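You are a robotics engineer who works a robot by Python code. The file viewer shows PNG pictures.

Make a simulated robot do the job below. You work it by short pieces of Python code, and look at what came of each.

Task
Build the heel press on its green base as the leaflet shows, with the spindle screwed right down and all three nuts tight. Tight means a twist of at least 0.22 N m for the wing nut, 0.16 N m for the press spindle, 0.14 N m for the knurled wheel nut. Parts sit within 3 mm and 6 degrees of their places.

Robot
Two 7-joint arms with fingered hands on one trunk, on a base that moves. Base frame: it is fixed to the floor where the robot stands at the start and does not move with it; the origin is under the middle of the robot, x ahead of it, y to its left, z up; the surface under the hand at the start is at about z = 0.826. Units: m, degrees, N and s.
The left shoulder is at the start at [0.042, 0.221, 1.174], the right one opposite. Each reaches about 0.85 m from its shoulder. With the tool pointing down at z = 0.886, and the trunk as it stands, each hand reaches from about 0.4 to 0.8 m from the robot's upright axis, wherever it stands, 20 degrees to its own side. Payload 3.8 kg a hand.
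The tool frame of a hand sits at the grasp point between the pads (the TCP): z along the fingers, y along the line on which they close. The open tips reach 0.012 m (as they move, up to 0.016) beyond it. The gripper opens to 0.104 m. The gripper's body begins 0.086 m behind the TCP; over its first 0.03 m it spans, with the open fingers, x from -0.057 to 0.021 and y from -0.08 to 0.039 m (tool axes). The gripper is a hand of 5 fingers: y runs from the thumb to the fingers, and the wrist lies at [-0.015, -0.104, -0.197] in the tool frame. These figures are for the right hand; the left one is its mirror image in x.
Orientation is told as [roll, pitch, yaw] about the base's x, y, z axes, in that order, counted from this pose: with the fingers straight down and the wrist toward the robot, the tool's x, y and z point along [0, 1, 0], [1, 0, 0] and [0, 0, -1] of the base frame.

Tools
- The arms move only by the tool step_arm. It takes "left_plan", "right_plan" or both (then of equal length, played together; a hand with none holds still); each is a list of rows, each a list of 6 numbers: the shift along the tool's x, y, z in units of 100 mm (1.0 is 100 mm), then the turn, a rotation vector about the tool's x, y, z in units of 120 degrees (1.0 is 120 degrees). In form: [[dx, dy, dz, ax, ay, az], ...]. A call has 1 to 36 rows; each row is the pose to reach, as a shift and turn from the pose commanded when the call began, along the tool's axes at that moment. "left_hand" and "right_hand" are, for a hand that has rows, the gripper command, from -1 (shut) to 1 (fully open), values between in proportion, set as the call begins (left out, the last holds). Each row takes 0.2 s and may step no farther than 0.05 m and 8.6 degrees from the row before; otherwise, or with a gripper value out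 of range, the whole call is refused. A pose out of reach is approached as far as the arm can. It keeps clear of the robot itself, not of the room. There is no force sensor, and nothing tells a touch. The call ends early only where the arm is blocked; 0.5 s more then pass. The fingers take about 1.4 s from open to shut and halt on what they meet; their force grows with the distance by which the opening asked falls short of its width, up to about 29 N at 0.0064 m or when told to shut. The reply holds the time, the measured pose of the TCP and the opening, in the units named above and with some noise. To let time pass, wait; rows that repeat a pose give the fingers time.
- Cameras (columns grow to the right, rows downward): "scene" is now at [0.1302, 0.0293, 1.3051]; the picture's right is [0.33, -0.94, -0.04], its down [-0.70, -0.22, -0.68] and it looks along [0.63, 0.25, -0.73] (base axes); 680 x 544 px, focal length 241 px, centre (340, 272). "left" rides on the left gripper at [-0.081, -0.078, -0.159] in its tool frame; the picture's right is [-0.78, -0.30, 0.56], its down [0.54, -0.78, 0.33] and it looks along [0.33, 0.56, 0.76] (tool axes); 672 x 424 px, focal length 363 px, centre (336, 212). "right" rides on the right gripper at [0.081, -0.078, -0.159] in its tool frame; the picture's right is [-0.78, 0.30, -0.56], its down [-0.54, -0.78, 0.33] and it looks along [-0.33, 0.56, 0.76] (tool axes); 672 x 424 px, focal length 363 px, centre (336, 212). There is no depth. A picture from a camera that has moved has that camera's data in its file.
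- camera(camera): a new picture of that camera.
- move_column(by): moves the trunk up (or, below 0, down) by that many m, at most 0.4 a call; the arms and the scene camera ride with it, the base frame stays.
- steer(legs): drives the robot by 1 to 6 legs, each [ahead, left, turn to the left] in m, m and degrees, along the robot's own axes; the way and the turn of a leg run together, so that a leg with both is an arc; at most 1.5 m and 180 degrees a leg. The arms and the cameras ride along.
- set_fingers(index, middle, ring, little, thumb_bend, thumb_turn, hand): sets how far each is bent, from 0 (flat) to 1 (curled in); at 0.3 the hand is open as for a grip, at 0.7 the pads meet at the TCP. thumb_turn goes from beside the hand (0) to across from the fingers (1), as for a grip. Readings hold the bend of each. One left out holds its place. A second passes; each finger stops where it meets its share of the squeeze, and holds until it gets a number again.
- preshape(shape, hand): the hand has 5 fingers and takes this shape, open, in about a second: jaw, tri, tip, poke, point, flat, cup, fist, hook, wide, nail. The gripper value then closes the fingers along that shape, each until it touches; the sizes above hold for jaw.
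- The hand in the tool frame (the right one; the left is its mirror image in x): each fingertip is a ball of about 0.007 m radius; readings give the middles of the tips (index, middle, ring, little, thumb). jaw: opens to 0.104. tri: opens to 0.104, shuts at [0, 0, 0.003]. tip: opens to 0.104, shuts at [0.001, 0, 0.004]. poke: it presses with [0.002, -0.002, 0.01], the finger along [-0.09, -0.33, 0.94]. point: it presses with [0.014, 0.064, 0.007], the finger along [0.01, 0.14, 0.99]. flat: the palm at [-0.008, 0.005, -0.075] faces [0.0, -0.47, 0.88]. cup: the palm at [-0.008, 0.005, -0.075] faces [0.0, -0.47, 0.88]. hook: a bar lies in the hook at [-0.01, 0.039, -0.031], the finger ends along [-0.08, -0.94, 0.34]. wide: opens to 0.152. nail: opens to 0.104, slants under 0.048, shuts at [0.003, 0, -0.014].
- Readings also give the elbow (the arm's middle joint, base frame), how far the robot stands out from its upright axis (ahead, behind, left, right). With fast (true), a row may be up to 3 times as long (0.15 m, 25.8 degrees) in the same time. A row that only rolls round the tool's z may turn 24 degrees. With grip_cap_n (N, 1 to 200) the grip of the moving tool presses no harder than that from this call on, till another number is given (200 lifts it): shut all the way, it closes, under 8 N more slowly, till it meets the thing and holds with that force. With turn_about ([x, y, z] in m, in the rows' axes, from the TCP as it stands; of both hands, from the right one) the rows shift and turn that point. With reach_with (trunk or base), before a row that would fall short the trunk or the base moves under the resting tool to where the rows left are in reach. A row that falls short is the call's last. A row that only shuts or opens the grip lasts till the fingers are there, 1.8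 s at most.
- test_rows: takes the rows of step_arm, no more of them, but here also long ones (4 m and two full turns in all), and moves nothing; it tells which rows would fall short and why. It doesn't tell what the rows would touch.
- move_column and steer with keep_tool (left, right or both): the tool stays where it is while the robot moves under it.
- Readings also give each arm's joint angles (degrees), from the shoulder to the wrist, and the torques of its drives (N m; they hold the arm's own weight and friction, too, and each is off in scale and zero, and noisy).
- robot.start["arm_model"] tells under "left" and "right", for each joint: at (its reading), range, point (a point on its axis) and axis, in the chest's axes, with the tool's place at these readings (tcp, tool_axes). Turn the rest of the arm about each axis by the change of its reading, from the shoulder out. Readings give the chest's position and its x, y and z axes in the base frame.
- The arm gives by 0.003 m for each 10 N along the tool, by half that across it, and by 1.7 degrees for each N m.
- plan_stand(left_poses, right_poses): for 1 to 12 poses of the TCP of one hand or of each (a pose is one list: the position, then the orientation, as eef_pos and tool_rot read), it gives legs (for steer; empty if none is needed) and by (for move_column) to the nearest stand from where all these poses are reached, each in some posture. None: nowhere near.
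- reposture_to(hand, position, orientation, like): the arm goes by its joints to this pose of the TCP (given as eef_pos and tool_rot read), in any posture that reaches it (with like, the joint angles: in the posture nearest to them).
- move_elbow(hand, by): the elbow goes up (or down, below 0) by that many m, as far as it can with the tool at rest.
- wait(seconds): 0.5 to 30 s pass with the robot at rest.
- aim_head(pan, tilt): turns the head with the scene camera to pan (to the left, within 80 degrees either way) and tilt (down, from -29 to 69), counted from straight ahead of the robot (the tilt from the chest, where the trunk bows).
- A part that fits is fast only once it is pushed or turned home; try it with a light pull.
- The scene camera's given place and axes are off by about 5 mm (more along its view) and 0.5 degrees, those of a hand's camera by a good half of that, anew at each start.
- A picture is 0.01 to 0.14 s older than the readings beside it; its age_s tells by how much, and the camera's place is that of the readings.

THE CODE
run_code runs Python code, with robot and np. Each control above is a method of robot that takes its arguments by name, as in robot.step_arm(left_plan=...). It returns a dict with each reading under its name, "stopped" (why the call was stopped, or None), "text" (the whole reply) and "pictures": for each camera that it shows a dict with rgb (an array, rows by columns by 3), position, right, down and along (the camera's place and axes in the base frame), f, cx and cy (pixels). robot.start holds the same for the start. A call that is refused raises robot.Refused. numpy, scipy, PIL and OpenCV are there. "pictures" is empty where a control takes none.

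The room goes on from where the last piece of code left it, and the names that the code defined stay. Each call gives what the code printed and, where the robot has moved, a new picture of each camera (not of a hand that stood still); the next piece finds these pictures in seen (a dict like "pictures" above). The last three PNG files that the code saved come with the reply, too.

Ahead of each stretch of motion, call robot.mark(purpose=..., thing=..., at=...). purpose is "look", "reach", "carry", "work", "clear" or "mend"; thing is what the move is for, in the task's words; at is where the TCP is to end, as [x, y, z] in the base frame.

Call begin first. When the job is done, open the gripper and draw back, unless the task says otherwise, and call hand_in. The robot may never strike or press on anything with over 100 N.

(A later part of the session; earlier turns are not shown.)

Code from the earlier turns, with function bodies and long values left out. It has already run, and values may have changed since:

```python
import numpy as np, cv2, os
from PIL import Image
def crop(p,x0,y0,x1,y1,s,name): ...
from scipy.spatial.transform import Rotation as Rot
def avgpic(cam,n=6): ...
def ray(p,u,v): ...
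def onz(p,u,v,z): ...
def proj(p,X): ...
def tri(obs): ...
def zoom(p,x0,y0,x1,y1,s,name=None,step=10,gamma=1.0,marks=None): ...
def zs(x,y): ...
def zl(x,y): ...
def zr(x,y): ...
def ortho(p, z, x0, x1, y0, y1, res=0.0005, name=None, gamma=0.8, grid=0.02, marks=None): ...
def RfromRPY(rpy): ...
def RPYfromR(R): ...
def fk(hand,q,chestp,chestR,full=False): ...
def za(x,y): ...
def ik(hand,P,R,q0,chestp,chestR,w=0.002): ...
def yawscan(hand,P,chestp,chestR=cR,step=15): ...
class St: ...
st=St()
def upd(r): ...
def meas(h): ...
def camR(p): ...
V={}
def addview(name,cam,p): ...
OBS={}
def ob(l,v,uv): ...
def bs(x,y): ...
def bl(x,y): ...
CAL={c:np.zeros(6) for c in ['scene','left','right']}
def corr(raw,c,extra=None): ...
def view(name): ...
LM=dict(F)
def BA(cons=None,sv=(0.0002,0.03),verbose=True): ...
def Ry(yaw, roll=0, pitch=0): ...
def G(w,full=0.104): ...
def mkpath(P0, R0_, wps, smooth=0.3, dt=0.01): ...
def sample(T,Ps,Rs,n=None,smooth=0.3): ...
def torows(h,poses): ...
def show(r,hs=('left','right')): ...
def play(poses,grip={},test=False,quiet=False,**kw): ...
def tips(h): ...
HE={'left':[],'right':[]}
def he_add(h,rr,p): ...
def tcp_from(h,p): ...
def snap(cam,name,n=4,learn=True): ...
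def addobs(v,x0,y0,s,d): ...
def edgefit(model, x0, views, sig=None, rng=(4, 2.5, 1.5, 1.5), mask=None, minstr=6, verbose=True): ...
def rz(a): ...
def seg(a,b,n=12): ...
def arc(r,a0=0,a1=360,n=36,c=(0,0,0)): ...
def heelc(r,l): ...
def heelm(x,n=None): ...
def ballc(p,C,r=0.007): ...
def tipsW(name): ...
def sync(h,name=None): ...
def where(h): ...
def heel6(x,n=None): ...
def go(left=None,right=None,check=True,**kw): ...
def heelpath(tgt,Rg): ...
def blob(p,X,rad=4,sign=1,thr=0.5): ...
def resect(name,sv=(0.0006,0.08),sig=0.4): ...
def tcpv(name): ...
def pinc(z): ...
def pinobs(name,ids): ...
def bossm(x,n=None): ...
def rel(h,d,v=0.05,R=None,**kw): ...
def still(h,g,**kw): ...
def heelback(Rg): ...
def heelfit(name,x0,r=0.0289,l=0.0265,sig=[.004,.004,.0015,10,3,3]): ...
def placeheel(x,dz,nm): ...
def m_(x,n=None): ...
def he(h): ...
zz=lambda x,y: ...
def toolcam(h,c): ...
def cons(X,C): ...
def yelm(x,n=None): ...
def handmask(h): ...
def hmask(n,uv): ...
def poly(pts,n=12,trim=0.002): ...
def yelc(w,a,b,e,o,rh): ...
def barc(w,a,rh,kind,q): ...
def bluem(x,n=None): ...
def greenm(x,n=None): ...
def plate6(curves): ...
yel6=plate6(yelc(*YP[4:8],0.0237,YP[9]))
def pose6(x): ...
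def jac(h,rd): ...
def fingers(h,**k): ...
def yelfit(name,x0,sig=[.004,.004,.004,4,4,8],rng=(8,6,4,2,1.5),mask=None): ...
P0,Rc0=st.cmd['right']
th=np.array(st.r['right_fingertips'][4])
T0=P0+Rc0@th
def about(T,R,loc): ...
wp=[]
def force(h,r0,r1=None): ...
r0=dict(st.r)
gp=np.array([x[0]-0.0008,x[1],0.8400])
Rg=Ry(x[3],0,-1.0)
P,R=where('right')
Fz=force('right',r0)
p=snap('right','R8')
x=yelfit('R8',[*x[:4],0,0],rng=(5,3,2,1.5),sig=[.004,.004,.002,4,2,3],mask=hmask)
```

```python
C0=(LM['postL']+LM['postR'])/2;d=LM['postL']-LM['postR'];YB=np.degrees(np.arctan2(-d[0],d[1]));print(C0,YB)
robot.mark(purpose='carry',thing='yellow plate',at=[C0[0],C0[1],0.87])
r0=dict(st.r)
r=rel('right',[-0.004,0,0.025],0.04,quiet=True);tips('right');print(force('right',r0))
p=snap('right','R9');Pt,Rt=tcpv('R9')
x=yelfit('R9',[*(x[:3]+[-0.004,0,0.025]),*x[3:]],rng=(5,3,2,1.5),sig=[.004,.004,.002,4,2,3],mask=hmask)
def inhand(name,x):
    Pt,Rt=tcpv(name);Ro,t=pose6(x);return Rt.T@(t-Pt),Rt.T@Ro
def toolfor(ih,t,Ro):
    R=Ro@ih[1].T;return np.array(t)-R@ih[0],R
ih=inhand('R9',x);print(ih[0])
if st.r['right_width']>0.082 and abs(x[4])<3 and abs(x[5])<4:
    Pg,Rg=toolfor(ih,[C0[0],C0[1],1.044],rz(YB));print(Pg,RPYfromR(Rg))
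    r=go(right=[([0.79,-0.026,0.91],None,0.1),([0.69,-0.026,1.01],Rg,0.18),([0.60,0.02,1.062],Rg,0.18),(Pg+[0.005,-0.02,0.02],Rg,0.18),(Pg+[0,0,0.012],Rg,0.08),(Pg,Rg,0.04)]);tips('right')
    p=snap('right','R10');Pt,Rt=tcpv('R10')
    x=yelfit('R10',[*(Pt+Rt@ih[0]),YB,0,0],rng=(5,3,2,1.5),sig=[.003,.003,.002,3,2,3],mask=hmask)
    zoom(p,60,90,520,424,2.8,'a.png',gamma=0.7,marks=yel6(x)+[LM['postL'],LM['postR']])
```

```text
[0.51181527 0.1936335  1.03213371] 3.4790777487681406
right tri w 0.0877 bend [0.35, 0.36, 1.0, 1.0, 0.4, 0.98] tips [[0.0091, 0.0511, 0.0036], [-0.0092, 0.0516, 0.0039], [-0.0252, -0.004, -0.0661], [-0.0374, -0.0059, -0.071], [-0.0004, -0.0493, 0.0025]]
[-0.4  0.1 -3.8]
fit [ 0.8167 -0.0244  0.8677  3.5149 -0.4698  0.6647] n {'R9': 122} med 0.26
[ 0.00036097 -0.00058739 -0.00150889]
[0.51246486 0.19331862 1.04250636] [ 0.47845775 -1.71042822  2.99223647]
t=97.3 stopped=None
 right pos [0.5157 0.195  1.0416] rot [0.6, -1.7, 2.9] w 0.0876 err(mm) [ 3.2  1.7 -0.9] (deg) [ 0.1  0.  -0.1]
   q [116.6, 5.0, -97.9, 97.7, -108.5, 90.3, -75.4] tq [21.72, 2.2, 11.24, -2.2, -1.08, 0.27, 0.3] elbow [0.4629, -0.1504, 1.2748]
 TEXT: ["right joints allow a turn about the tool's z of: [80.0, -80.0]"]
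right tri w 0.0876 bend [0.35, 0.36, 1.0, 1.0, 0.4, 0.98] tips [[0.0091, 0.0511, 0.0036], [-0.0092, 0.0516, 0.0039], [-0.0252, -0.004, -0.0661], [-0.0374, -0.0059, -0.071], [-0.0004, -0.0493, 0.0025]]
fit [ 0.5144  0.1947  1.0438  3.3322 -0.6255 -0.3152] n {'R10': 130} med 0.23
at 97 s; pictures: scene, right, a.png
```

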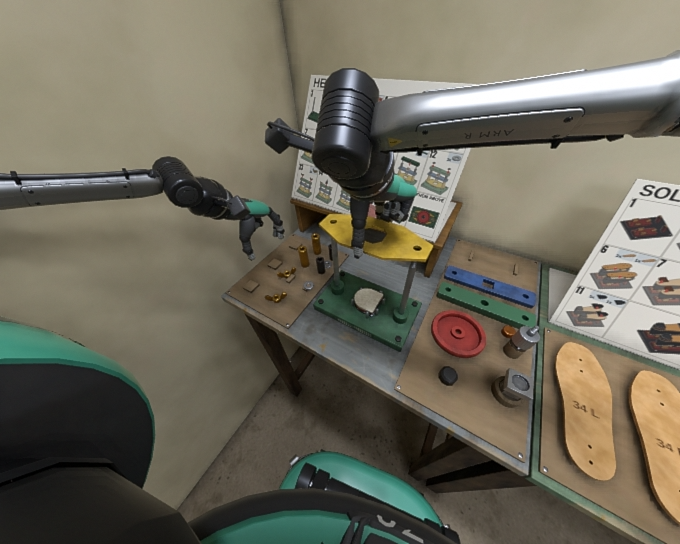

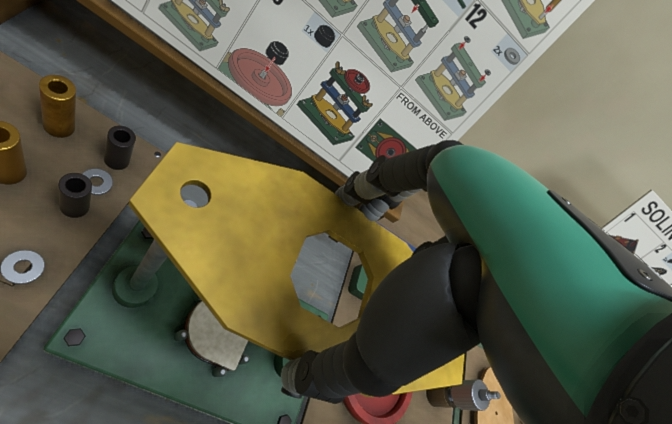

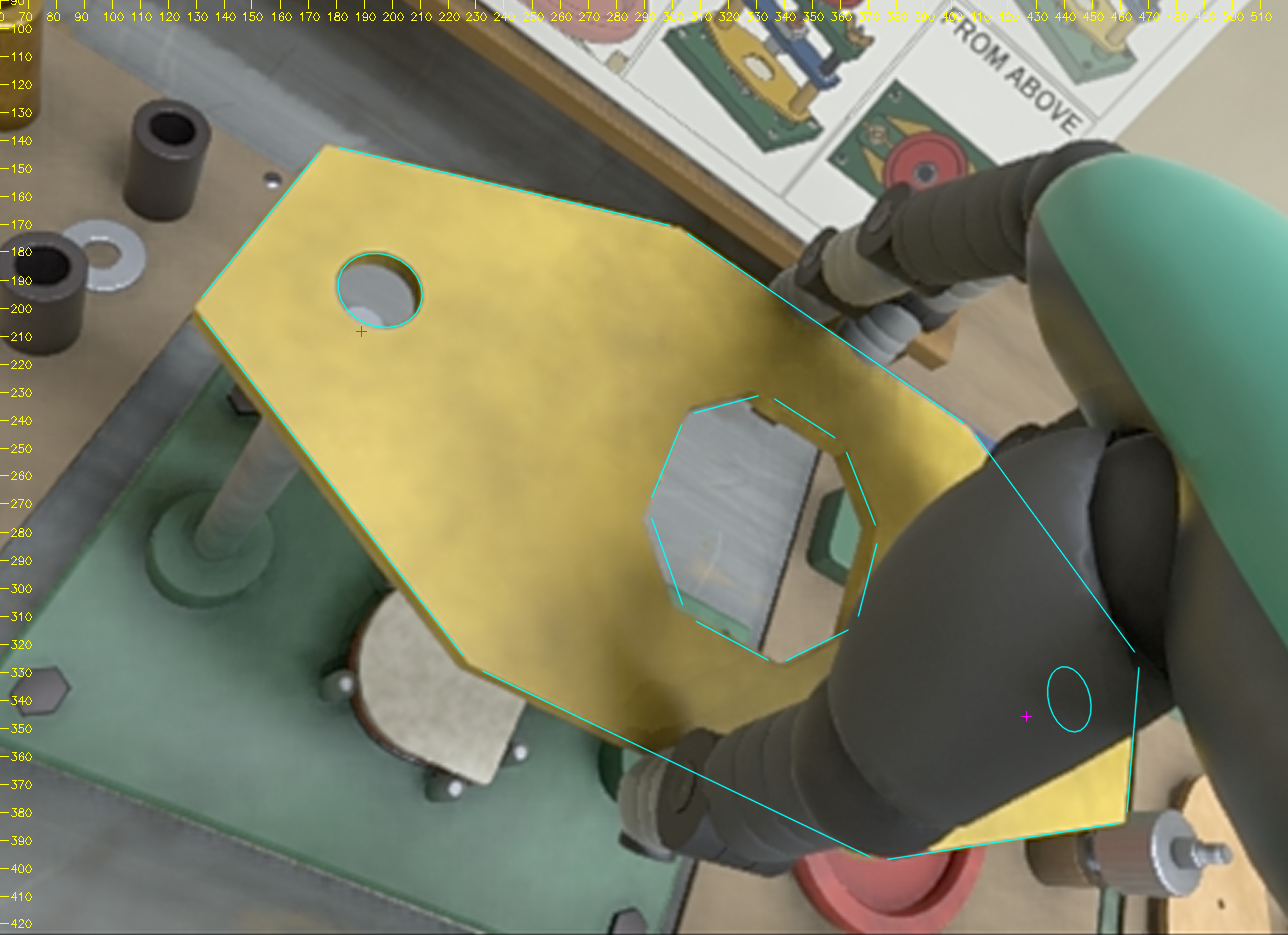

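```python
ks=['black1','black2','washer1','washer2','scrL3','boltNL','boltNR','pin2','pin3','pin4','spinTop','brass1','brass2','dC','dD','postL']
zoom(p,0,60,260,400,4,'a.png',gamma=0.7,marks=[LM[k] for k in ks])
zoom(p,260,100,520,424,3.5,'b.png',gamma=0.7,marks=[LM[k] for k in ks])
s=snap('scene','S6',6)
zoom(s,305,200,445,360,7,'c.png',gamma=0.7,marks=yel6(x)+[LM[k] for k in ['boltNL','boltNR','boltFR','postL','postR']])
```

```text
at 97 s; pictures: a.png, b.png, c.png
```

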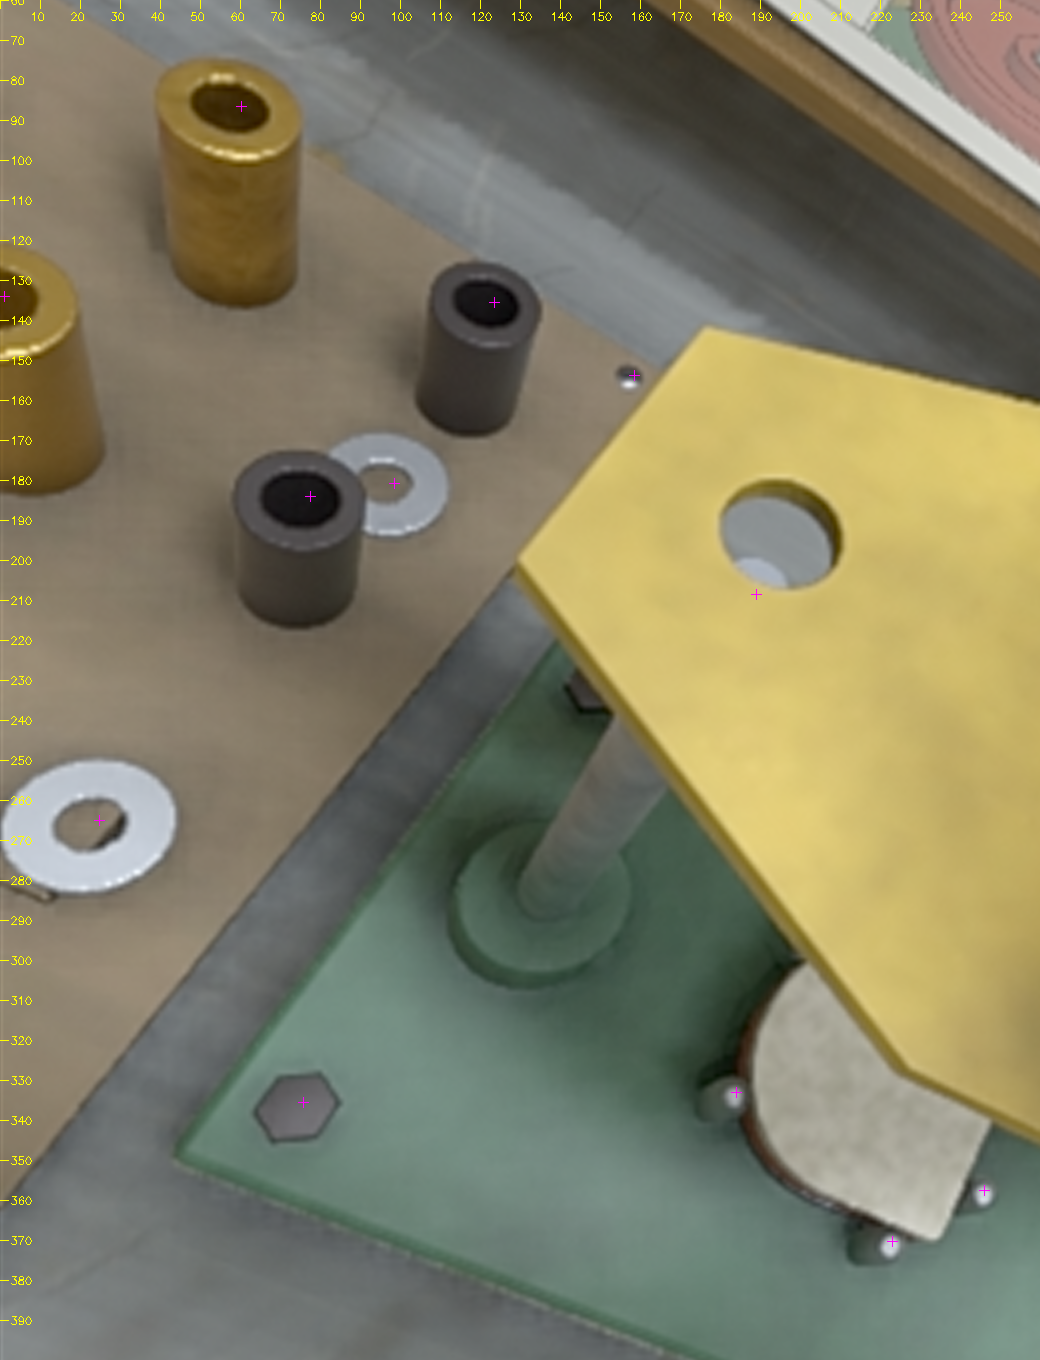

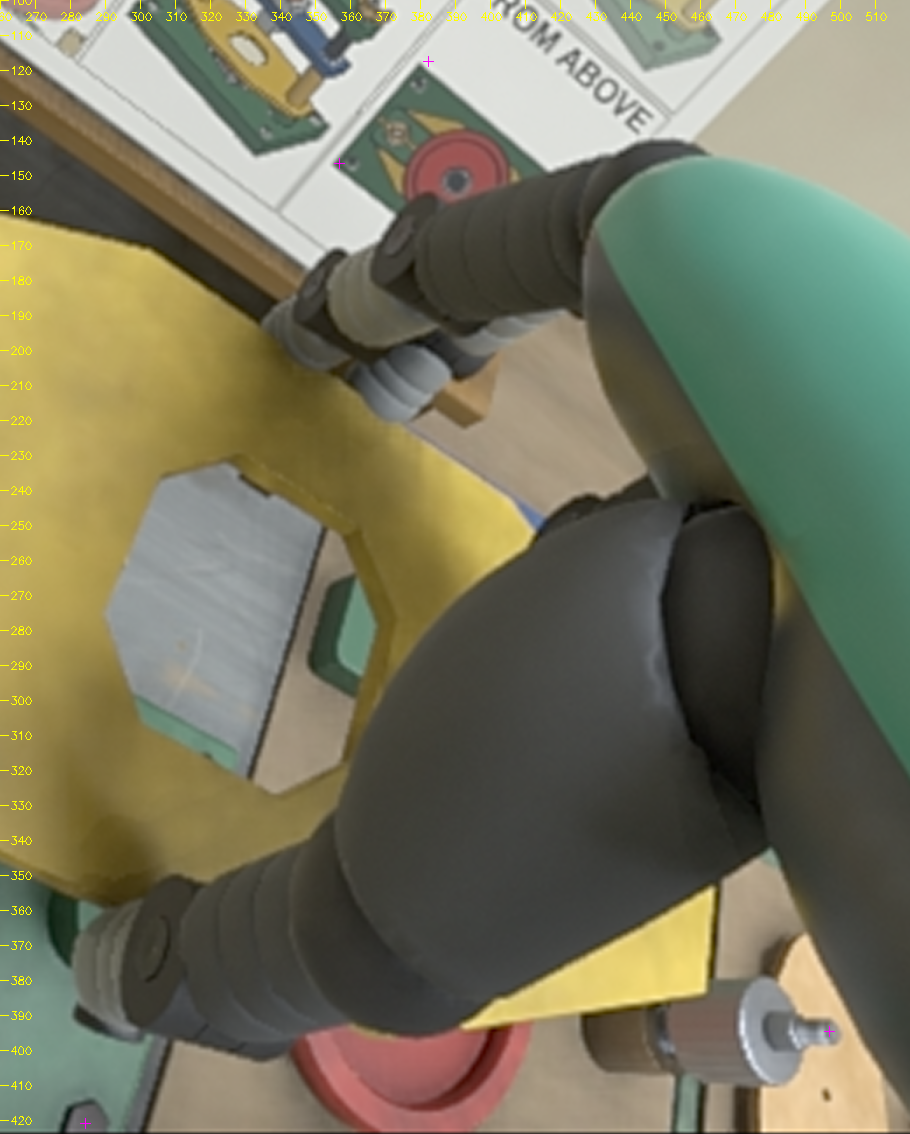

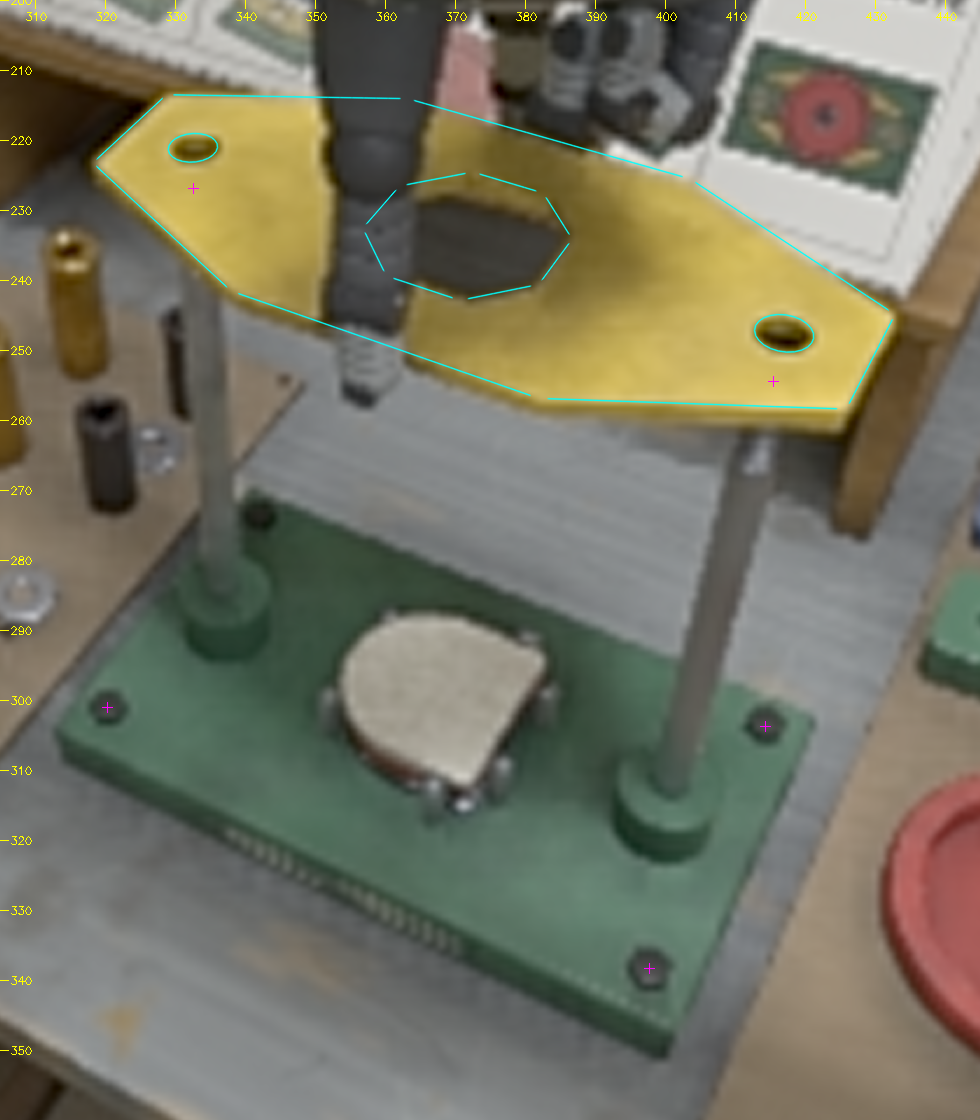

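```python
addobs('R10',0,60,4,dict(brass1=(230,107),black1=(486,303),black2=(301,499),washer1=(89,825),washer2=(384,484),scrL3=(628,377),boltNL=(298,1107),pin2=(733,1096),pin3=(890,1246),pin4=(983,1193)))
addobs('R10',260,100,3.5,dict(dC=(422,64),dD=(333,165),spinTop=(832,1032)))
V['R10']['sig']=0.4
OBS['washer2']['L9']=np.array([620.,226.]) if False else OBS['washer2'].get('L9');OBS['washer2']={k:v for k,v in OBS['washer2'].items() if v is not None}
for k in ['yelL','yelR','yA','yB','yC','yD','yE','blueL','blueR','bsq']: pass
for n in ['R2','R4','R5','R6','R7','R8']:
    V[n]['sig']=0.6;q=view(n);uv=proj(q,LM['scrR3'])
for k in ['boltNL','boltFR','boltNR']: ob(k,'S6',blob(view('S6'),LM[k],4,-1,0.2))
HEc={h:he(h) for h in HE}
BA(cons,sv=(0.0005,0.06))
for k in ['postL','postR','scrL1','brass1','brass2','black1','black2','washer2','wing1','pin1']: print(k,np.round(LM[k],4))
def sil(p,c,r,z0,z1,n=30):
    d=np.array([c[0],c[1]])-p['position'][:2];L=np.linalg.norm(d);d/=L;nn=np.array([-d[1],d[0]]);out=[]
    for s_ in (1,-1):
        q=np.array(c[:2])+s_*nn*r*np.sqrt(1-(r/L)**2)-d*r*r/L;out.append(seg([*q,z0],[*q,z1],n))
    return out
def postfit(key,names,zr):
    vs={n:view(n) for n in names}
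    def m(x,n): return sil(vs[n],x,x[2],*zr.get(n,(0.875,0.99)))
    return edgefit(m,[*LM[key][:2],0.005],vs,sig=[.003,.003,.002],rng=(3,2,1.5),minstr=4)
pl=postfit('postL',['Al','Bl','L4','R10','Bs','As'],{'L4':(0.978,0.998),'R10':(0.875,0.925)})
pr=postfit('postR',['L3','L4','L7','L8','L12','L16','Bs','As','S6'],{'L3':(.875,.96),'L4':(.875,.94),'L7':(.875,.96),'L8':(.875,.96),'L12':(.875,.96),'L16':(.875,.96),'S6':(.875,.98)})
print(np.linalg.norm(pl[:2]-pr[:2]))
```

```text
scene [-2.3  3.2  3.8] [ 0.2  -0.16 -0.14]
left [ 1.1 -0.8  6.2] [ 0.09  0.34 -0.06]
right [-1.9  1.8  1.4] [ 0.03 -0.21 -0.16]
As 46 rms 0.31 [] [ 0.1   0.02 -0.21] [ 0.01 -0.01 -0.01]
Bs 46 rms 0.29 [] [-0.13  0.04  0.28] [-0.01 -0.   -0.01]
Al 28 rms 0.30 [('postL', np.float64(0.9))] [-0.12 -0.36 -0.15] [0.02 0.03 0.01]
Bl 22 rms 0.22 [] [0.27 0.14 0.19] [ 0.01 -0.    0.01]
Ar 29 rms 0.21 [] [-0.19  0.1  -0.16] [ 0.   -0.08 -0.05]
Br 8 rms 0.20 [] [ 0.19  0.26 -0.05] [-0.03  0.02 -0.02]
L1 14 rms 0.28 [] [-0.23  0.86 -0.35] [-0.04  0.   -0.  ]
L2 6 rms 0.34 [] [-0.5  -0.15 -0.3 ] [ 0.02 -0.01  0.02]
L3 7 rms 0.29 [] [-0.2  -0.48  0.5 ] [ 0.02 -0.02 -0.04]
L4 6 rms 0.24 [] [-0.41  0.41 -0.06] [-0.03 -0.03 -0.01]
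L7 3 rms 0.22 [] [ 0.22  0.09 -0.21] [-0.    0.01 -0.  ]
L8 3 rms 0.16 [] [ 0.32  0.24 -0.06] [-0.01  0.02  0.  ]
L11 3 rms 0.14 [] [-0.25  0.24  0.07] [-0.01 -0.01  0.  ]
L12 3 rms 0.16 [] [-0.03 -0.07  0.05] [ 0. -0.  0.]
S2 4 rms 0.17 [] [-0.03  0.03 -0.01] [ 0.   -0.    0.01]
L15 3 rms 0.18 [] [ 0.88  0.33 -0.11] [-0.02  0.03 -0.  ]
L16 3 rms 0.21 [] [-0.23 -1.55  0.32] [ 0.05 -0.01 -0.01]
R1 9 rms 0.17 [] [0.12 0.09 0.03] [-0.01  0.01 -0.  ]
R10 13 rms 0.22 [] [ 0.13 -0.23  0.6 ] [0.01 0.04 0.06]
S6 3 rms 0.10 [] [ 0.03 -0.05  0.  ] [0.01 0.01 0.  ]
postL [0.5074 0.2734 1.0315]
postR [0.5171 0.1139 1.0317]
scrL1 [0.3627 0.5148 0.8271]
brass1 [0.6051 0.414  0.8868]
brass2 [0.5453 0.4103 0.8868]
black1 [0.608  0.3591 0.8732]
black2 [0.5483 0.3556 0.8732]
washer2 [0.578  0.3575 0.8287]
wing1 [0.4856 0.4225 0.8389]
pin1 [0.5309 0.2216 0.8613]
fit [0.5085 0.2732 0.006 ] n {'Al': 60, 'Bl': 60, 'L4': 58, 'R10': 43, 'Bs': 57, 'As': 59} med 0.36
fit [0.5182 0.1138 0.0059] n {'L3': 58, 'L4': 59, 'L7': 58, 'L8': 58, 'L12': 58, 'L16': 58, 'Bs': 60, 'As': 60, 'S6': 60} med 0.26
0.1597071859448973
at 97 s; pictures: none, as the robot has not moved
```

```python
p=view('R10');s=view('S6')
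x=edgefit(yel6,x,{'R10':p,'S6':s},sig=[.003,.003,.002,3,2,3],mask=hmask,rng=(3,2,1.2))
def topm(z,n=None): return [arc(z[3],c=z[:3],n=40)]
def mk(n,uv): return (uv[:,1]<204)&(np.abs(uv[:,0]-189.5)<6.5)
tp=edgefit(topm,[*LM['postL'],0.0038],{'R10':p},sig=[.002,.002,1e-5,0.0003],mask=mk,rng=(2,1.5),minstr=3)
for n in ['Al','Bl']:
    edgefit(topm,[*LM['postL'],0.0038],{n:view(n)},sig=[.002,.002,1e-5,0.001],rng=(1.5,1.2),minstr=3)
edgefit(topm,[*LM['postR'],0.0038],{'Ar':view('Ar')},sig=[.002,.002,1e-5,0.001],rng=(1.5,1.2),minstr=3)
Ro,t=pose6(x)
for k,yy_ in [('postL',0.08),('postR',-0.08)]: print(k,np.round((t+Ro@[0,yy_,-0.006]-LM[k])*1000,1))
a=zoom(p,170,170,220,220,12,gamma=0.8,marks=yel6(x)+topm(tp)+[LM['postL']])
q=view('L4');b=zoom(q,20,95,130,165,8.58,gamma=0.8,marks=[LM['postL'],arc(0.0038,c=LM['postL']),arc(0.005,c=LM['postL']-[0,0,0.002]),arc(0.006,c=LM['postL']-[0,0,0.036])])
Image.fromarray(np.hstack([a,b[:600]])).save('a.png')
```

```text
fit [ 0.5157  0.1944  1.0425  3.3445 -0.3933 -0.4578] n {'R10': 130, 'S6': 226} med 0.19
fit [0.5085 0.2736 1.0315 0.0038] n {'R10': 11} med 0.04
fit [0.5085 0.2733 1.0315 0.0039] n {'Al': 40} med 0.11
fit [0.5078 0.2732 1.0315 0.004 ] n {'Bl': 26} med 0.11
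fit [0.5173 0.114  1.0317 0.0041] n {'Ar': 40} med 0.08
postL [3.7 0.8 4.5]
postR [3.3 0.7 5.4]
at 97 s; pictures: a.png
```

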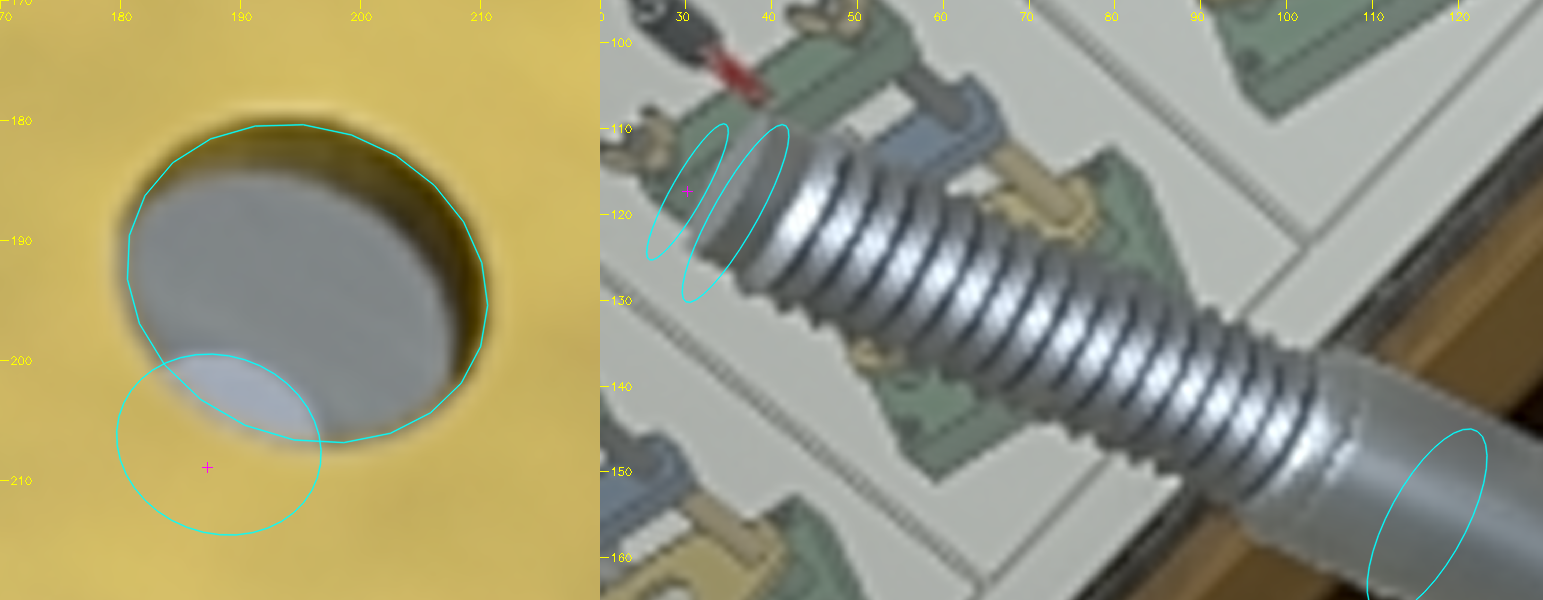

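```python
ob('postL','L4',(35.6,117.6));ob('postL','R10',proj(p,tp[:3]))
ob('postL','Al',proj(view('Al'),[0.5085,0.2733,1.0315]));ob('postL','Bl',proj(view('Bl'),[0.5078,0.2732,1.0315]));ob('postR','Ar',proj(view('Ar'),[0.5173,0.114,1.0317]))
BA(cons,sv=(0.0005,0.06),verbose=False)
for c in CAL: print(c,np.round(CAL[c][:3]*1000,1),np.round(np.degrees(CAL[c][3:]),2))
for k in ['postL','postR','scrL1','brass1','brass2','pin1']: print(k,np.round(LM[k],4),{v:np.round(proj(view(v),LM[k])-uv,1).tolist() for v,uv in OBS[k].items()})
pl=postfit('postL',['Al','Bl','L4','R10','Bs','As'],{'L4':(0.978,0.998),'R10':(0.875,0.925)})
pr=postfit('postR',['L3','L4','L7','L8','L12','L16','Bs','As','S6'],{'L3':(.875,.96),'L4':(.875,.94),'L7':(.875,.96),'L8':(.875,.96),'L12':(.875,.96),'L16':(.875,.96),'S6':(.875,.98)})
p=view('R10');s=view('S6')
x=edgefit(yel6,x,{'R10':p},sig=[.003,.003,.002,3,2,3],mask=hmask,rng=(3,2,1.2))
x=edgefit(yel6,x,{'R10':p,'S6':s},sig=[.003,.003,.002,3,2,3],mask=hmask,rng=(3,2,1.2))
Ro,t=pose6(x)
for k,yy_,q in [('postL',0.08,pl),('postR',-0.08,pr)]: print(k,np.round((t+Ro@[0,yy_,-0.006]-LM[k])*1000,1),np.round(((t+Ro@[0,yy_,-0.006])[:2]-q[:2])*1000,1))
```

```text
scene [-1.7  3.5  4.1] [ 0.23 -0.21 -0.13]
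left [ 1.1 -0.9  6.4] [ 0.06  0.32 -0.06]
right [-1.7  2.   1.7] [ 0.09 -0.25 -0.13]
postL [0.5088 0.2734 1.0306] {'As': [0.1, 0.3], 'Al': [0.0, 0.2], 'Bs': [0.0, -0.0], 'Bl': [-0.3, -0.0], 'L4': [-0.3, -0.5], 'R10': [0.0, 0.3]}
postR [0.5176 0.1139 1.0309] {'As': [0.0, 0.3], 'Ar': [-0.0, -0.1], 'Bs': [0.1, 0.2]}
scrL1 [0.3628 0.515  0.8267] {'As': [0.1, 0.0], 'Al': [0.2, 0.0], 'Bs': [-0.0, 0.1], 'Bl': [-0.2, -0.1]}
brass1 [0.6053 0.4142 0.8865] {'As': [-0.0, -0.0], 'Al': [-0.0, -0.0], 'Bs': [-0.2, 0.4], 'Bl': [0.1, 0.1], 'L1': [-0.4, 0.3], 'L2': [0.2, -0.2], 'R10': [0.2, -0.1]}
brass2 [0.5455 0.4106 0.8865] {'As': [-0.0, -0.1], 'Al': [0.1, 0.1], 'Bs': [-0.1, 0.0], 'Bl': [0.1, 0.1], 'L1': [-0.2, -0.3], 'L2': [0.0, 0.1]}
pin1 [0.5311 0.2218 0.8611] {'As': [0.1, -0.2], 'Al': [0.1, 0.1], 'Bs': [0.4, -0.0], 'L4': [-0.1, 0.2]}
fit [0.5088 0.2734 0.006 ] n {'Al': 60, 'Bl': 60, 'L4': 58, 'R10': 45, 'Bs': 57, 'As': 59} med 0.25
fit [0.5177 0.1138 0.0059] n {'L3': 57, 'L4': 60, 'L7': 58, 'L8': 58, 'L12': 58, 'L16': 58, 'Bs': 60, 'As': 60, 'S6': 59} med 0.25
fit [ 0.5157  0.1943  1.0424  3.2947 -0.5038 -0.4605] n {'R10': 129} med 0.19
fit [ 0.5157  0.1943  1.0423  3.3476 -0.3784 -0.4176] n {'R10': 130, 'S6': 226} med 0.19
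postL [2.3 0.7 5.3] [2.3 0.7]
postR [2.9 0.4 6. ] [2.7 0.5]
at 97 s; pictures: none, as the robot has not moved
```

```python
LM['postR'][:2]=[0.5178,0.1138]
C0=(LM['postL']+LM['postR'])/2
for a,b in [('boltFL','boltFR'),('boltNL','boltNR'),('scrL1','scrR2'),('postL','postR')]:
    d=LM[a]-LM[b];print(a,np.degrees(np.arctan2(-d[0],d[1])))
YB=3.3
def moveobj(h,x,t,Ro,path,**kw):
    # move so that the held object (pose x) goes to pose (t,Ro); path: list of (z, speed)
    Rcur,tc=pose6(x);P0,Rc0=st.cmd[h];dR=Ro@Rcur.T
    return go(**{h:[(np.array([t[0],t[1],z])+dR@(P0-tc),dR@Rc0,v) for z,v in path]},**kw)
r0=dict(st.r)
r=moveobj('right',x,C0,rz(YB),[(1.040,0.012),(1.016,0.025)]);print(force('right',r0));tips('right')
def platecheck(name,m,x0,th,scene=None):
    p=snap('right',name);vs={name:p}
    x=edgefit(m,x0,vs,sig=[.003,.003,.002,3,2,3],mask=hmask,rng=(5,3,2,1.2))
    return x
x=platecheck('R11',yel6,[*C0[:2],1.016,YB,0,0],0.006);p=view('R11')
def postside(p,key,z0,z1,r): return sil(p,LM[key],r,z0,z1)
zoom(p,100,120,300,320,5,'a.png',gamma=0.7,marks=yel6(x)+[arc(0.0038,c=LM['postL']),arc(0.005,c=[*LM['postL'][:2],x[2]])])
```

```text
boltFL 3.2803734192682024
boltNL 3.3928963830122103
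scrL1 3.446077274279761
postL 3.2356453454014016
t=99.3 stopped=None
 right pos [0.513  0.194  1.0152] rot [0.9, -1.4, 2.6] w 0.0876 err(mm) [ 3.   1.4 -1. ] (deg) [ 0.1 -0.1 -0.3]
   q [114.6, 4.7, -100.1, 98.8, -110.6, 88.9, -72.7] tq [21.68, 1.94, 11.26, -2.26, -0.99, 0.41, 0.15] elbow [0.4618, -0.1463, 1.2635]
 TEXT: ["right joints allow a turn about the tool's z of: [80.0, -80.0]"]
[ 0.6  1.2 -0.4]
right tri w 0.0876 bend [0.35, 0.36, 1.0, 1.0, 0.4, 0.98] tips [[0.0091, 0.0511, 0.0036], [-0.0092, 0.0516, 0.0039], [-0.0252, -0.004, -0.0661], [-0.0374, -0.0059, -0.071], [-0.0004, -0.0493, 0.0025]]
fit [ 0.5124  0.1942  1.0161  2.9709 -0.5816 -0.1474] n {'R11': 125} med 0.18
at 99 s; pictures: scene, right, a.png
```

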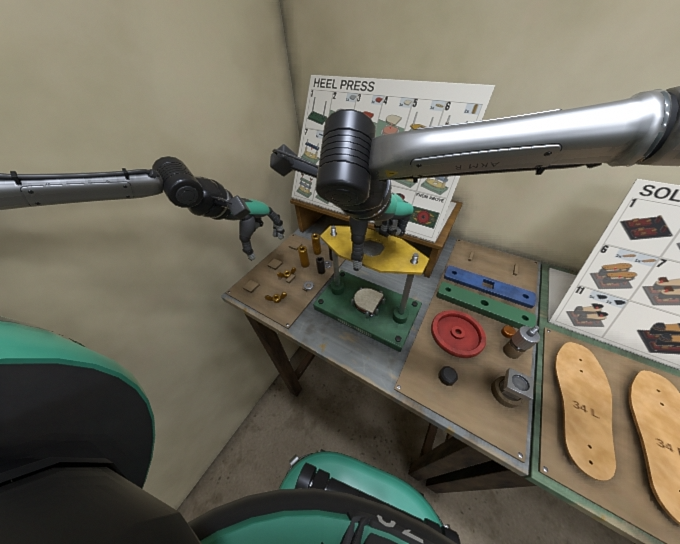

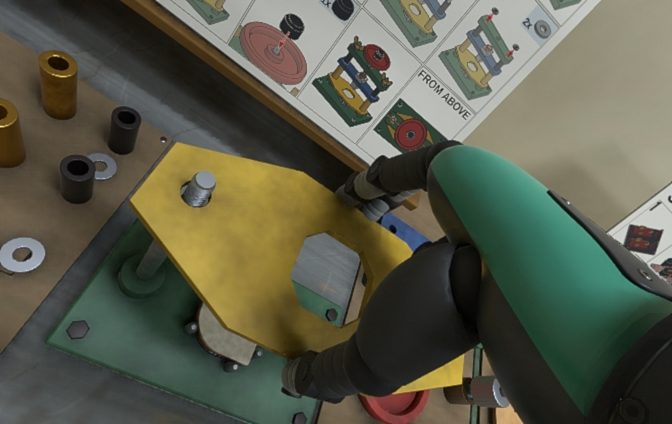

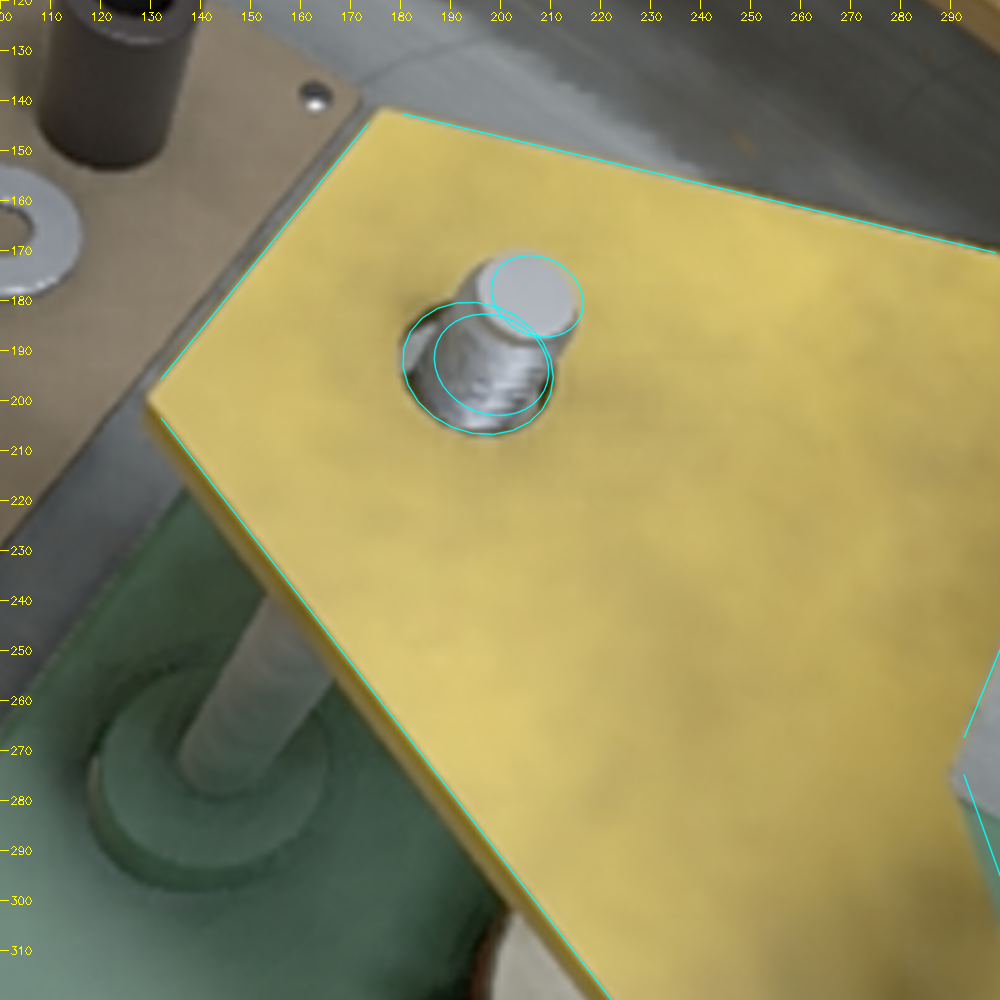

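```python
def resect_e(name,curves,mask=hmask,rng=(4,2.5,1.5),sv=(0.0008,0.07),minstr=4):
    V[name]['d']=np.zeros(6);p=view(name);c=p['position'];Rc_=camR(p)
    def m(x,n=None):
        Rr=Rot.from_rotvec(-Rc_@x[3:]).as_matrix();return [(q-c-Rc_@x[:3])@Rr.T+c for q in curves]
    x=edgefit(m,np.zeros(6),{name:p},sig=[sv[0]]*3+[np.radians(sv[1])]*3,mask=mask,rng=rng,minstr=minstr,verbose=False)
    V[name]['d']=x;print('resect',name,np.round(x[:3]*1000,2),np.round(np.degrees(x[3:]),2));return view(name)
def topc(k): return arc(0.004,c=LM[k],n=60)
def ring(k,r,n=30): return arc(r,c=LM[k],n=n)
p=resect_e('R11',[topc('postL'),ring('black1',0.0066),ring('black2',0.0066),ring('brass1',0.0066),ring('washer1',0.013)])
x=edgefit(yel6,x,{'R11':p},sig=[.003,.003,.002,3,2,3],mask=hmask,rng=(3,2,1.2))
def holeoff(x,th):
    Ro,t=pose6(x)
    for k,yy_ in [('postL',0.08),('postR',-0.08)]: print(k,np.round((t+Ro@[0,yy_,-th]-LM[k])*1000,1))
holeoff(x,0.006)
zoom(p,0,40,300,320,3.5,'a.png',gamma=0.7,marks=yel6(x)+[topc('postL'),ring('black1',0.0066),ring('black2',0.0066),ring('brass1',0.0066),ring('washer1',0.013)])
```

```text
resect R11 [0.61 0.05 0.39] [ 0.01  0.03 -0.03]
fit [ 0.5128  0.1935  1.0163  2.9615 -0.6714 -0.1404] n {'R11': 125} med 0.19
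postL [ -0.1  -0.  -21.2]
postR [ -0.9  -0.2 -19.7]
at 99 s; pictures: a.png
```

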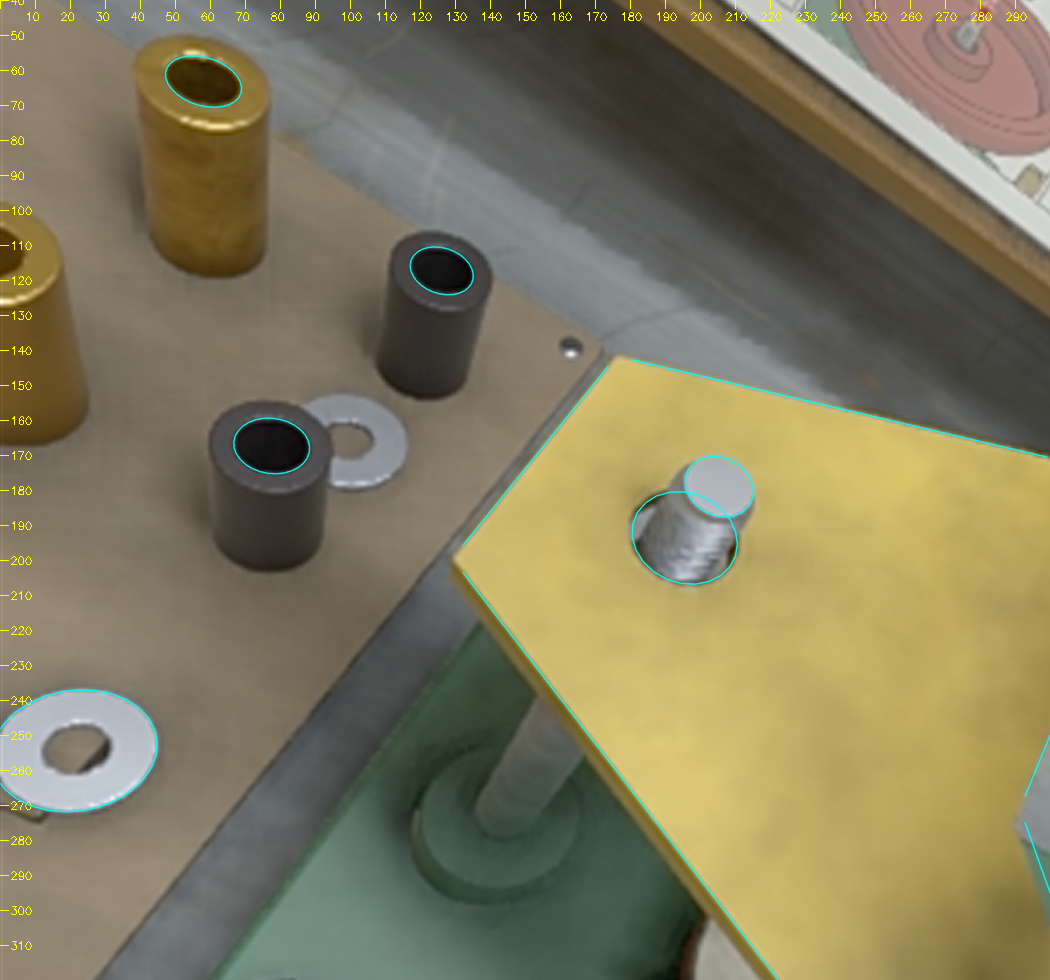

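```python
def shiftobj(h,x,t,yaw,path,**kw):
    xx=np.array(x,float);Rcur,_=pose6(xx);return moveobj(h,xx,t,rz(yaw-xx[3])@Rcur,path,**kw)
r0=dict(st.r);e0=meas('right')[0]-st.cmd['right'][0]
r=shiftobj('right',x,C0,3.28,[(1.012,0.015),(0.985,0.025)],quiet=True);Fz=force('right',r0);print(Fz,meas('right')[0]-st.cmd['right'][0]-e0);tips('right')
p=snap('right','R12')
x=edgefit(yel6,[*C0[:2],0.985,3.28,-0.6,0],{'R12':p},sig=[.003,.003,.002,3,2,3],mask=hmask,rng=(5,3,2,1.2));ih=inhand('R12',x);print(ih[0])
if Fz[2]<6 and abs(x[4])<2.5 and abs(x[2]-0.985)<0.003:
    r=rel('right',[0,0,-(x[2]-0.876)],0.06);print(force('right',r0));tips('right')
    p=snap('right','R13')
    x=edgefit(yel6,[*C0[:2],0.876,3.28,-0.6,0],{'R13':p},sig=[.003,.003,.002,3,2,3],mask=hmask,rng=(5,3,2,1.2));print(inhand('R13',x)[0])
zoom(p,60,60,520,424,2.4,'a.png',gamma=0.7,marks=yel6(x))
```

```text
[-0.2 -0.3 -0.6] [-0.00170504  0.00074148  0.00025724]
right tri w 0.0883 bend [0.35, 0.36, 1.0, 1.0, 0.39, 0.99] tips [[0.0079, 0.052, 0.0047], [-0.0092, 0.0516, 0.0039], [-0.0252, -0.004, -0.0661], [-0.0374, -0.0059, -0.071], [-0.001, -0.0499, 0.002]]
fit [ 0.5134  0.1939  0.9848  3.2119 -0.1324 -0.186 ] n {'R12': 119} med 0.19
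[-5.81555661e-04 -1.04977126e-04  1.01581892e-05]
t=103.9 stopped=None
 right pos [0.5129 0.194  0.8766] rot [0.9, -1.4, 2.6] w 0.0885 err(mm) [2.4 1.3 0.5] (deg) [ 0.1 -0.1 -0.7]
   q [102.8, 0.4, -112.8, 95.8, -123.2, 80.4, -63.4] tq [22.24, 1.05, 10.29, -1.66, -1.07, 0.64, 0.23] elbow [0.4683, -0.123, 1.1982]
 TEXT: ["right joints allow a turn about the tool's z of: [80.0, -70.0]"]
[ 0.2  0.5 -0.9]
right tri w 0.0885 bend [0.35, 0.36, 1.0, 1.0, 0.39, 0.99] tips [[0.0085, 0.0523, 0.0045], [-0.0092, 0.0516, 0.0039], [-0.0252, -0.004, -0.0661], [-0.0374, -0.0059, -0.071], [-0.001, -0.0499, 0.002]]
fit [ 0.513   0.1928  0.8762  3.656  -0.5665  0.3212] n {'R13': 116} med 0.21
[-0.00031221 -0.00013603  0.00026785]
at 104 s; pictures: scene, right, a.png
```

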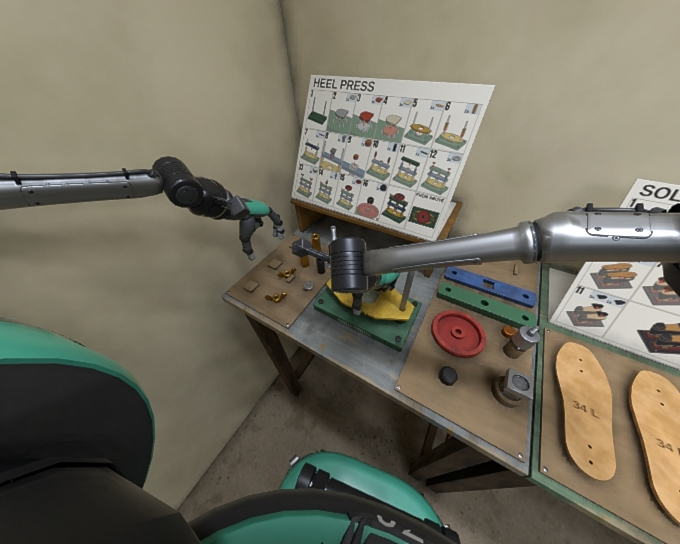

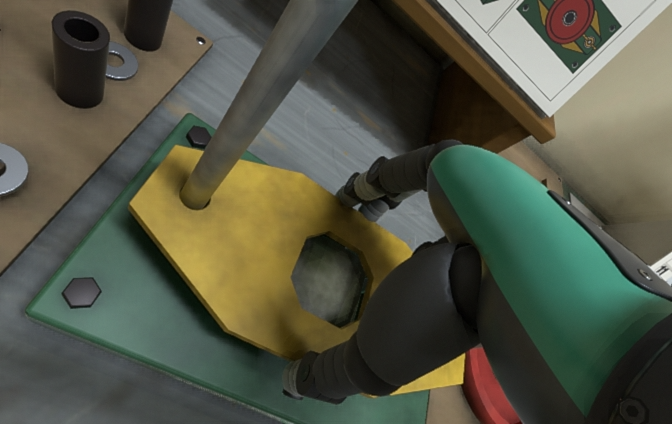

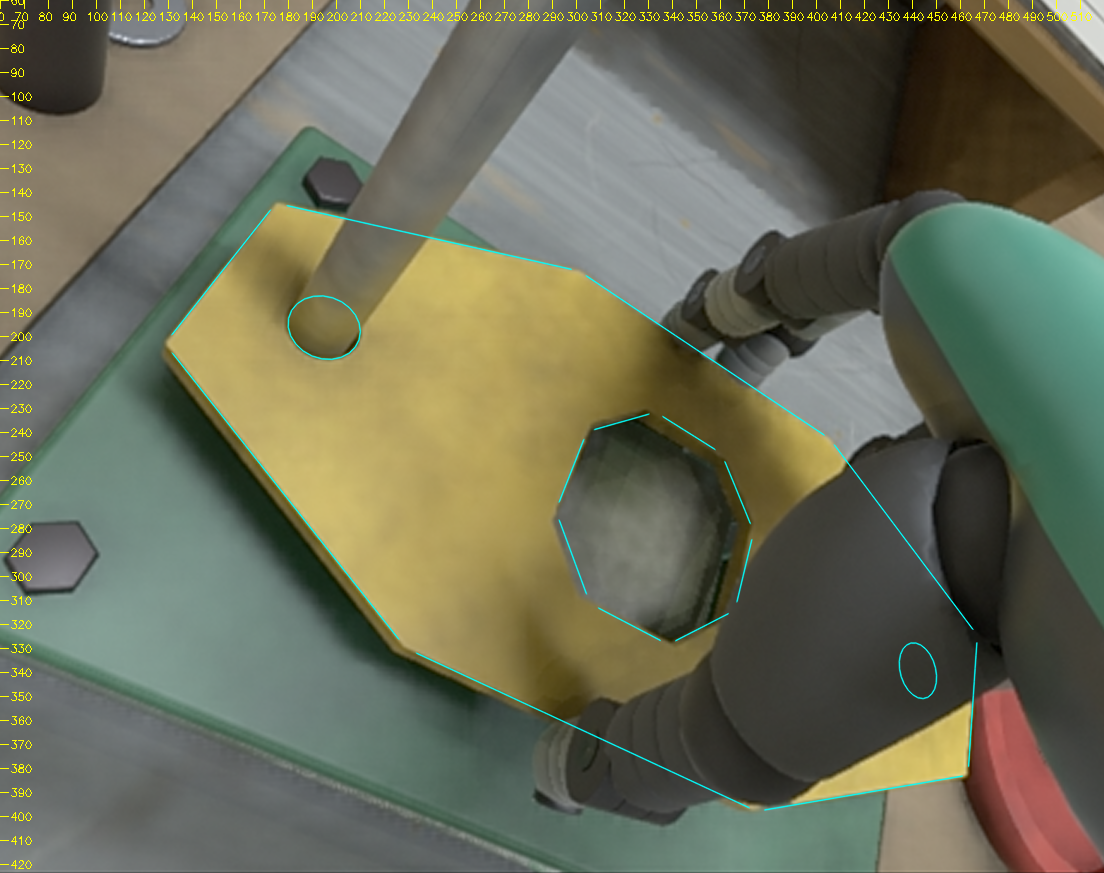

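```python
r0=dict(st.r)
r=rel('right',[0,0,-0.0068],0.02,quiet=True);print(force('right',r0));where('right')
robot.mark(purpose='clear',thing='yellow plate',at=[0.68,-0.024,0.95])
still('right',1.0,quiet=True);tips('right')
p=snap('right','R14')
x=edgefit(yel6,[*C0[:2],0.870,3.28,-0.3,0],{'R14':p},sig=[.003,.003,.002,3,2,3],mask=hmask,rng=(5,3,2,1.2))
sync('right','R14')
P0=st.cmd['right'][0]
r=go(right=[(P0+[0,0,0.03],Ry(YB),0.08),(P0+[0,0,0.15],None,0.2),([0.525,0.17,1.075],None,0.2),([0.58,0.05,1.07],None,0.22),([0.69,-0.024,0.95],Ry(3.5),0.22)]);
def shelfm(x,n=None):
    d=np.array([-np.sin(np.radians(3.35)),np.cos(np.radians(3.35)),0])
    return [seg(np.array([x[0],0.4,z])-d*0.25,np.array([x[0],0.4,z])+d*0.12,80) for z in (x[1],x[2])]
vs={n:view(n) for n in ['L1','L9','R10','R11','Al','Bl','L3','L4','L8']}
a=zoom(view('L9'),100,0,450,200,3,gamma=0.6,marks=shelfm([0.66,0.936,0.924]));b=zoom(view('R11'),100,0,450,200,3,gamma=0.6,marks=shelfm([0.66,0.936,0.924]))
Image.fromarray(np.vstack([a,b])).save('a.png')
```

```text
[ 2.2  1.5 -1.8]
right at [0.5123 0.1954 0.8703] [ 0.96 -1.45  2.69] err [1.7 2.7 1. ] [ 0.12 -0.15 -0.56]
right tri w 0.1035 bend [0.3, 0.3, 0.96, 0.97, 0.3, 0.97] tips [[0.0098, 0.0588, 0.002], [-0.0093, 0.0593, 0.0038], [-0.0245, -0.0067, -0.0554], [-0.0369, -0.0079, -0.0633], [0.0003, -0.0601, 0.001]]
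fit [0.5121 0.1953 0.8699 3.1738 0.1336 0.5299] n {'R14': 119} med 0.22
sync right [1.9 2.8 0.5] [ 0.07 -0.15 -0.59]
t=110.3 stopped=None
 right pos [ 0.6926 -0.0255  0.9479] rot [-0.1, 0.1, 3.5] w 0.1036 err(mm) [ 2.6 -1.5 -2.1] (deg) [-0.1  0.1  0. ]
   q [108.6, 43.7, -109.2, 102.7, -120.9, 67.1, -100.2] tq [21.68, -0.7, 11.32, -0.8, -0.75, 0.05, 0.17] elbow [0.4583, -0.3409, 1.2121]
 TEXT: ["right joints allow a turn about the tool's z of: [120.0, -40.0]"]
at 110 s; pictures: scene, right, a.png
```

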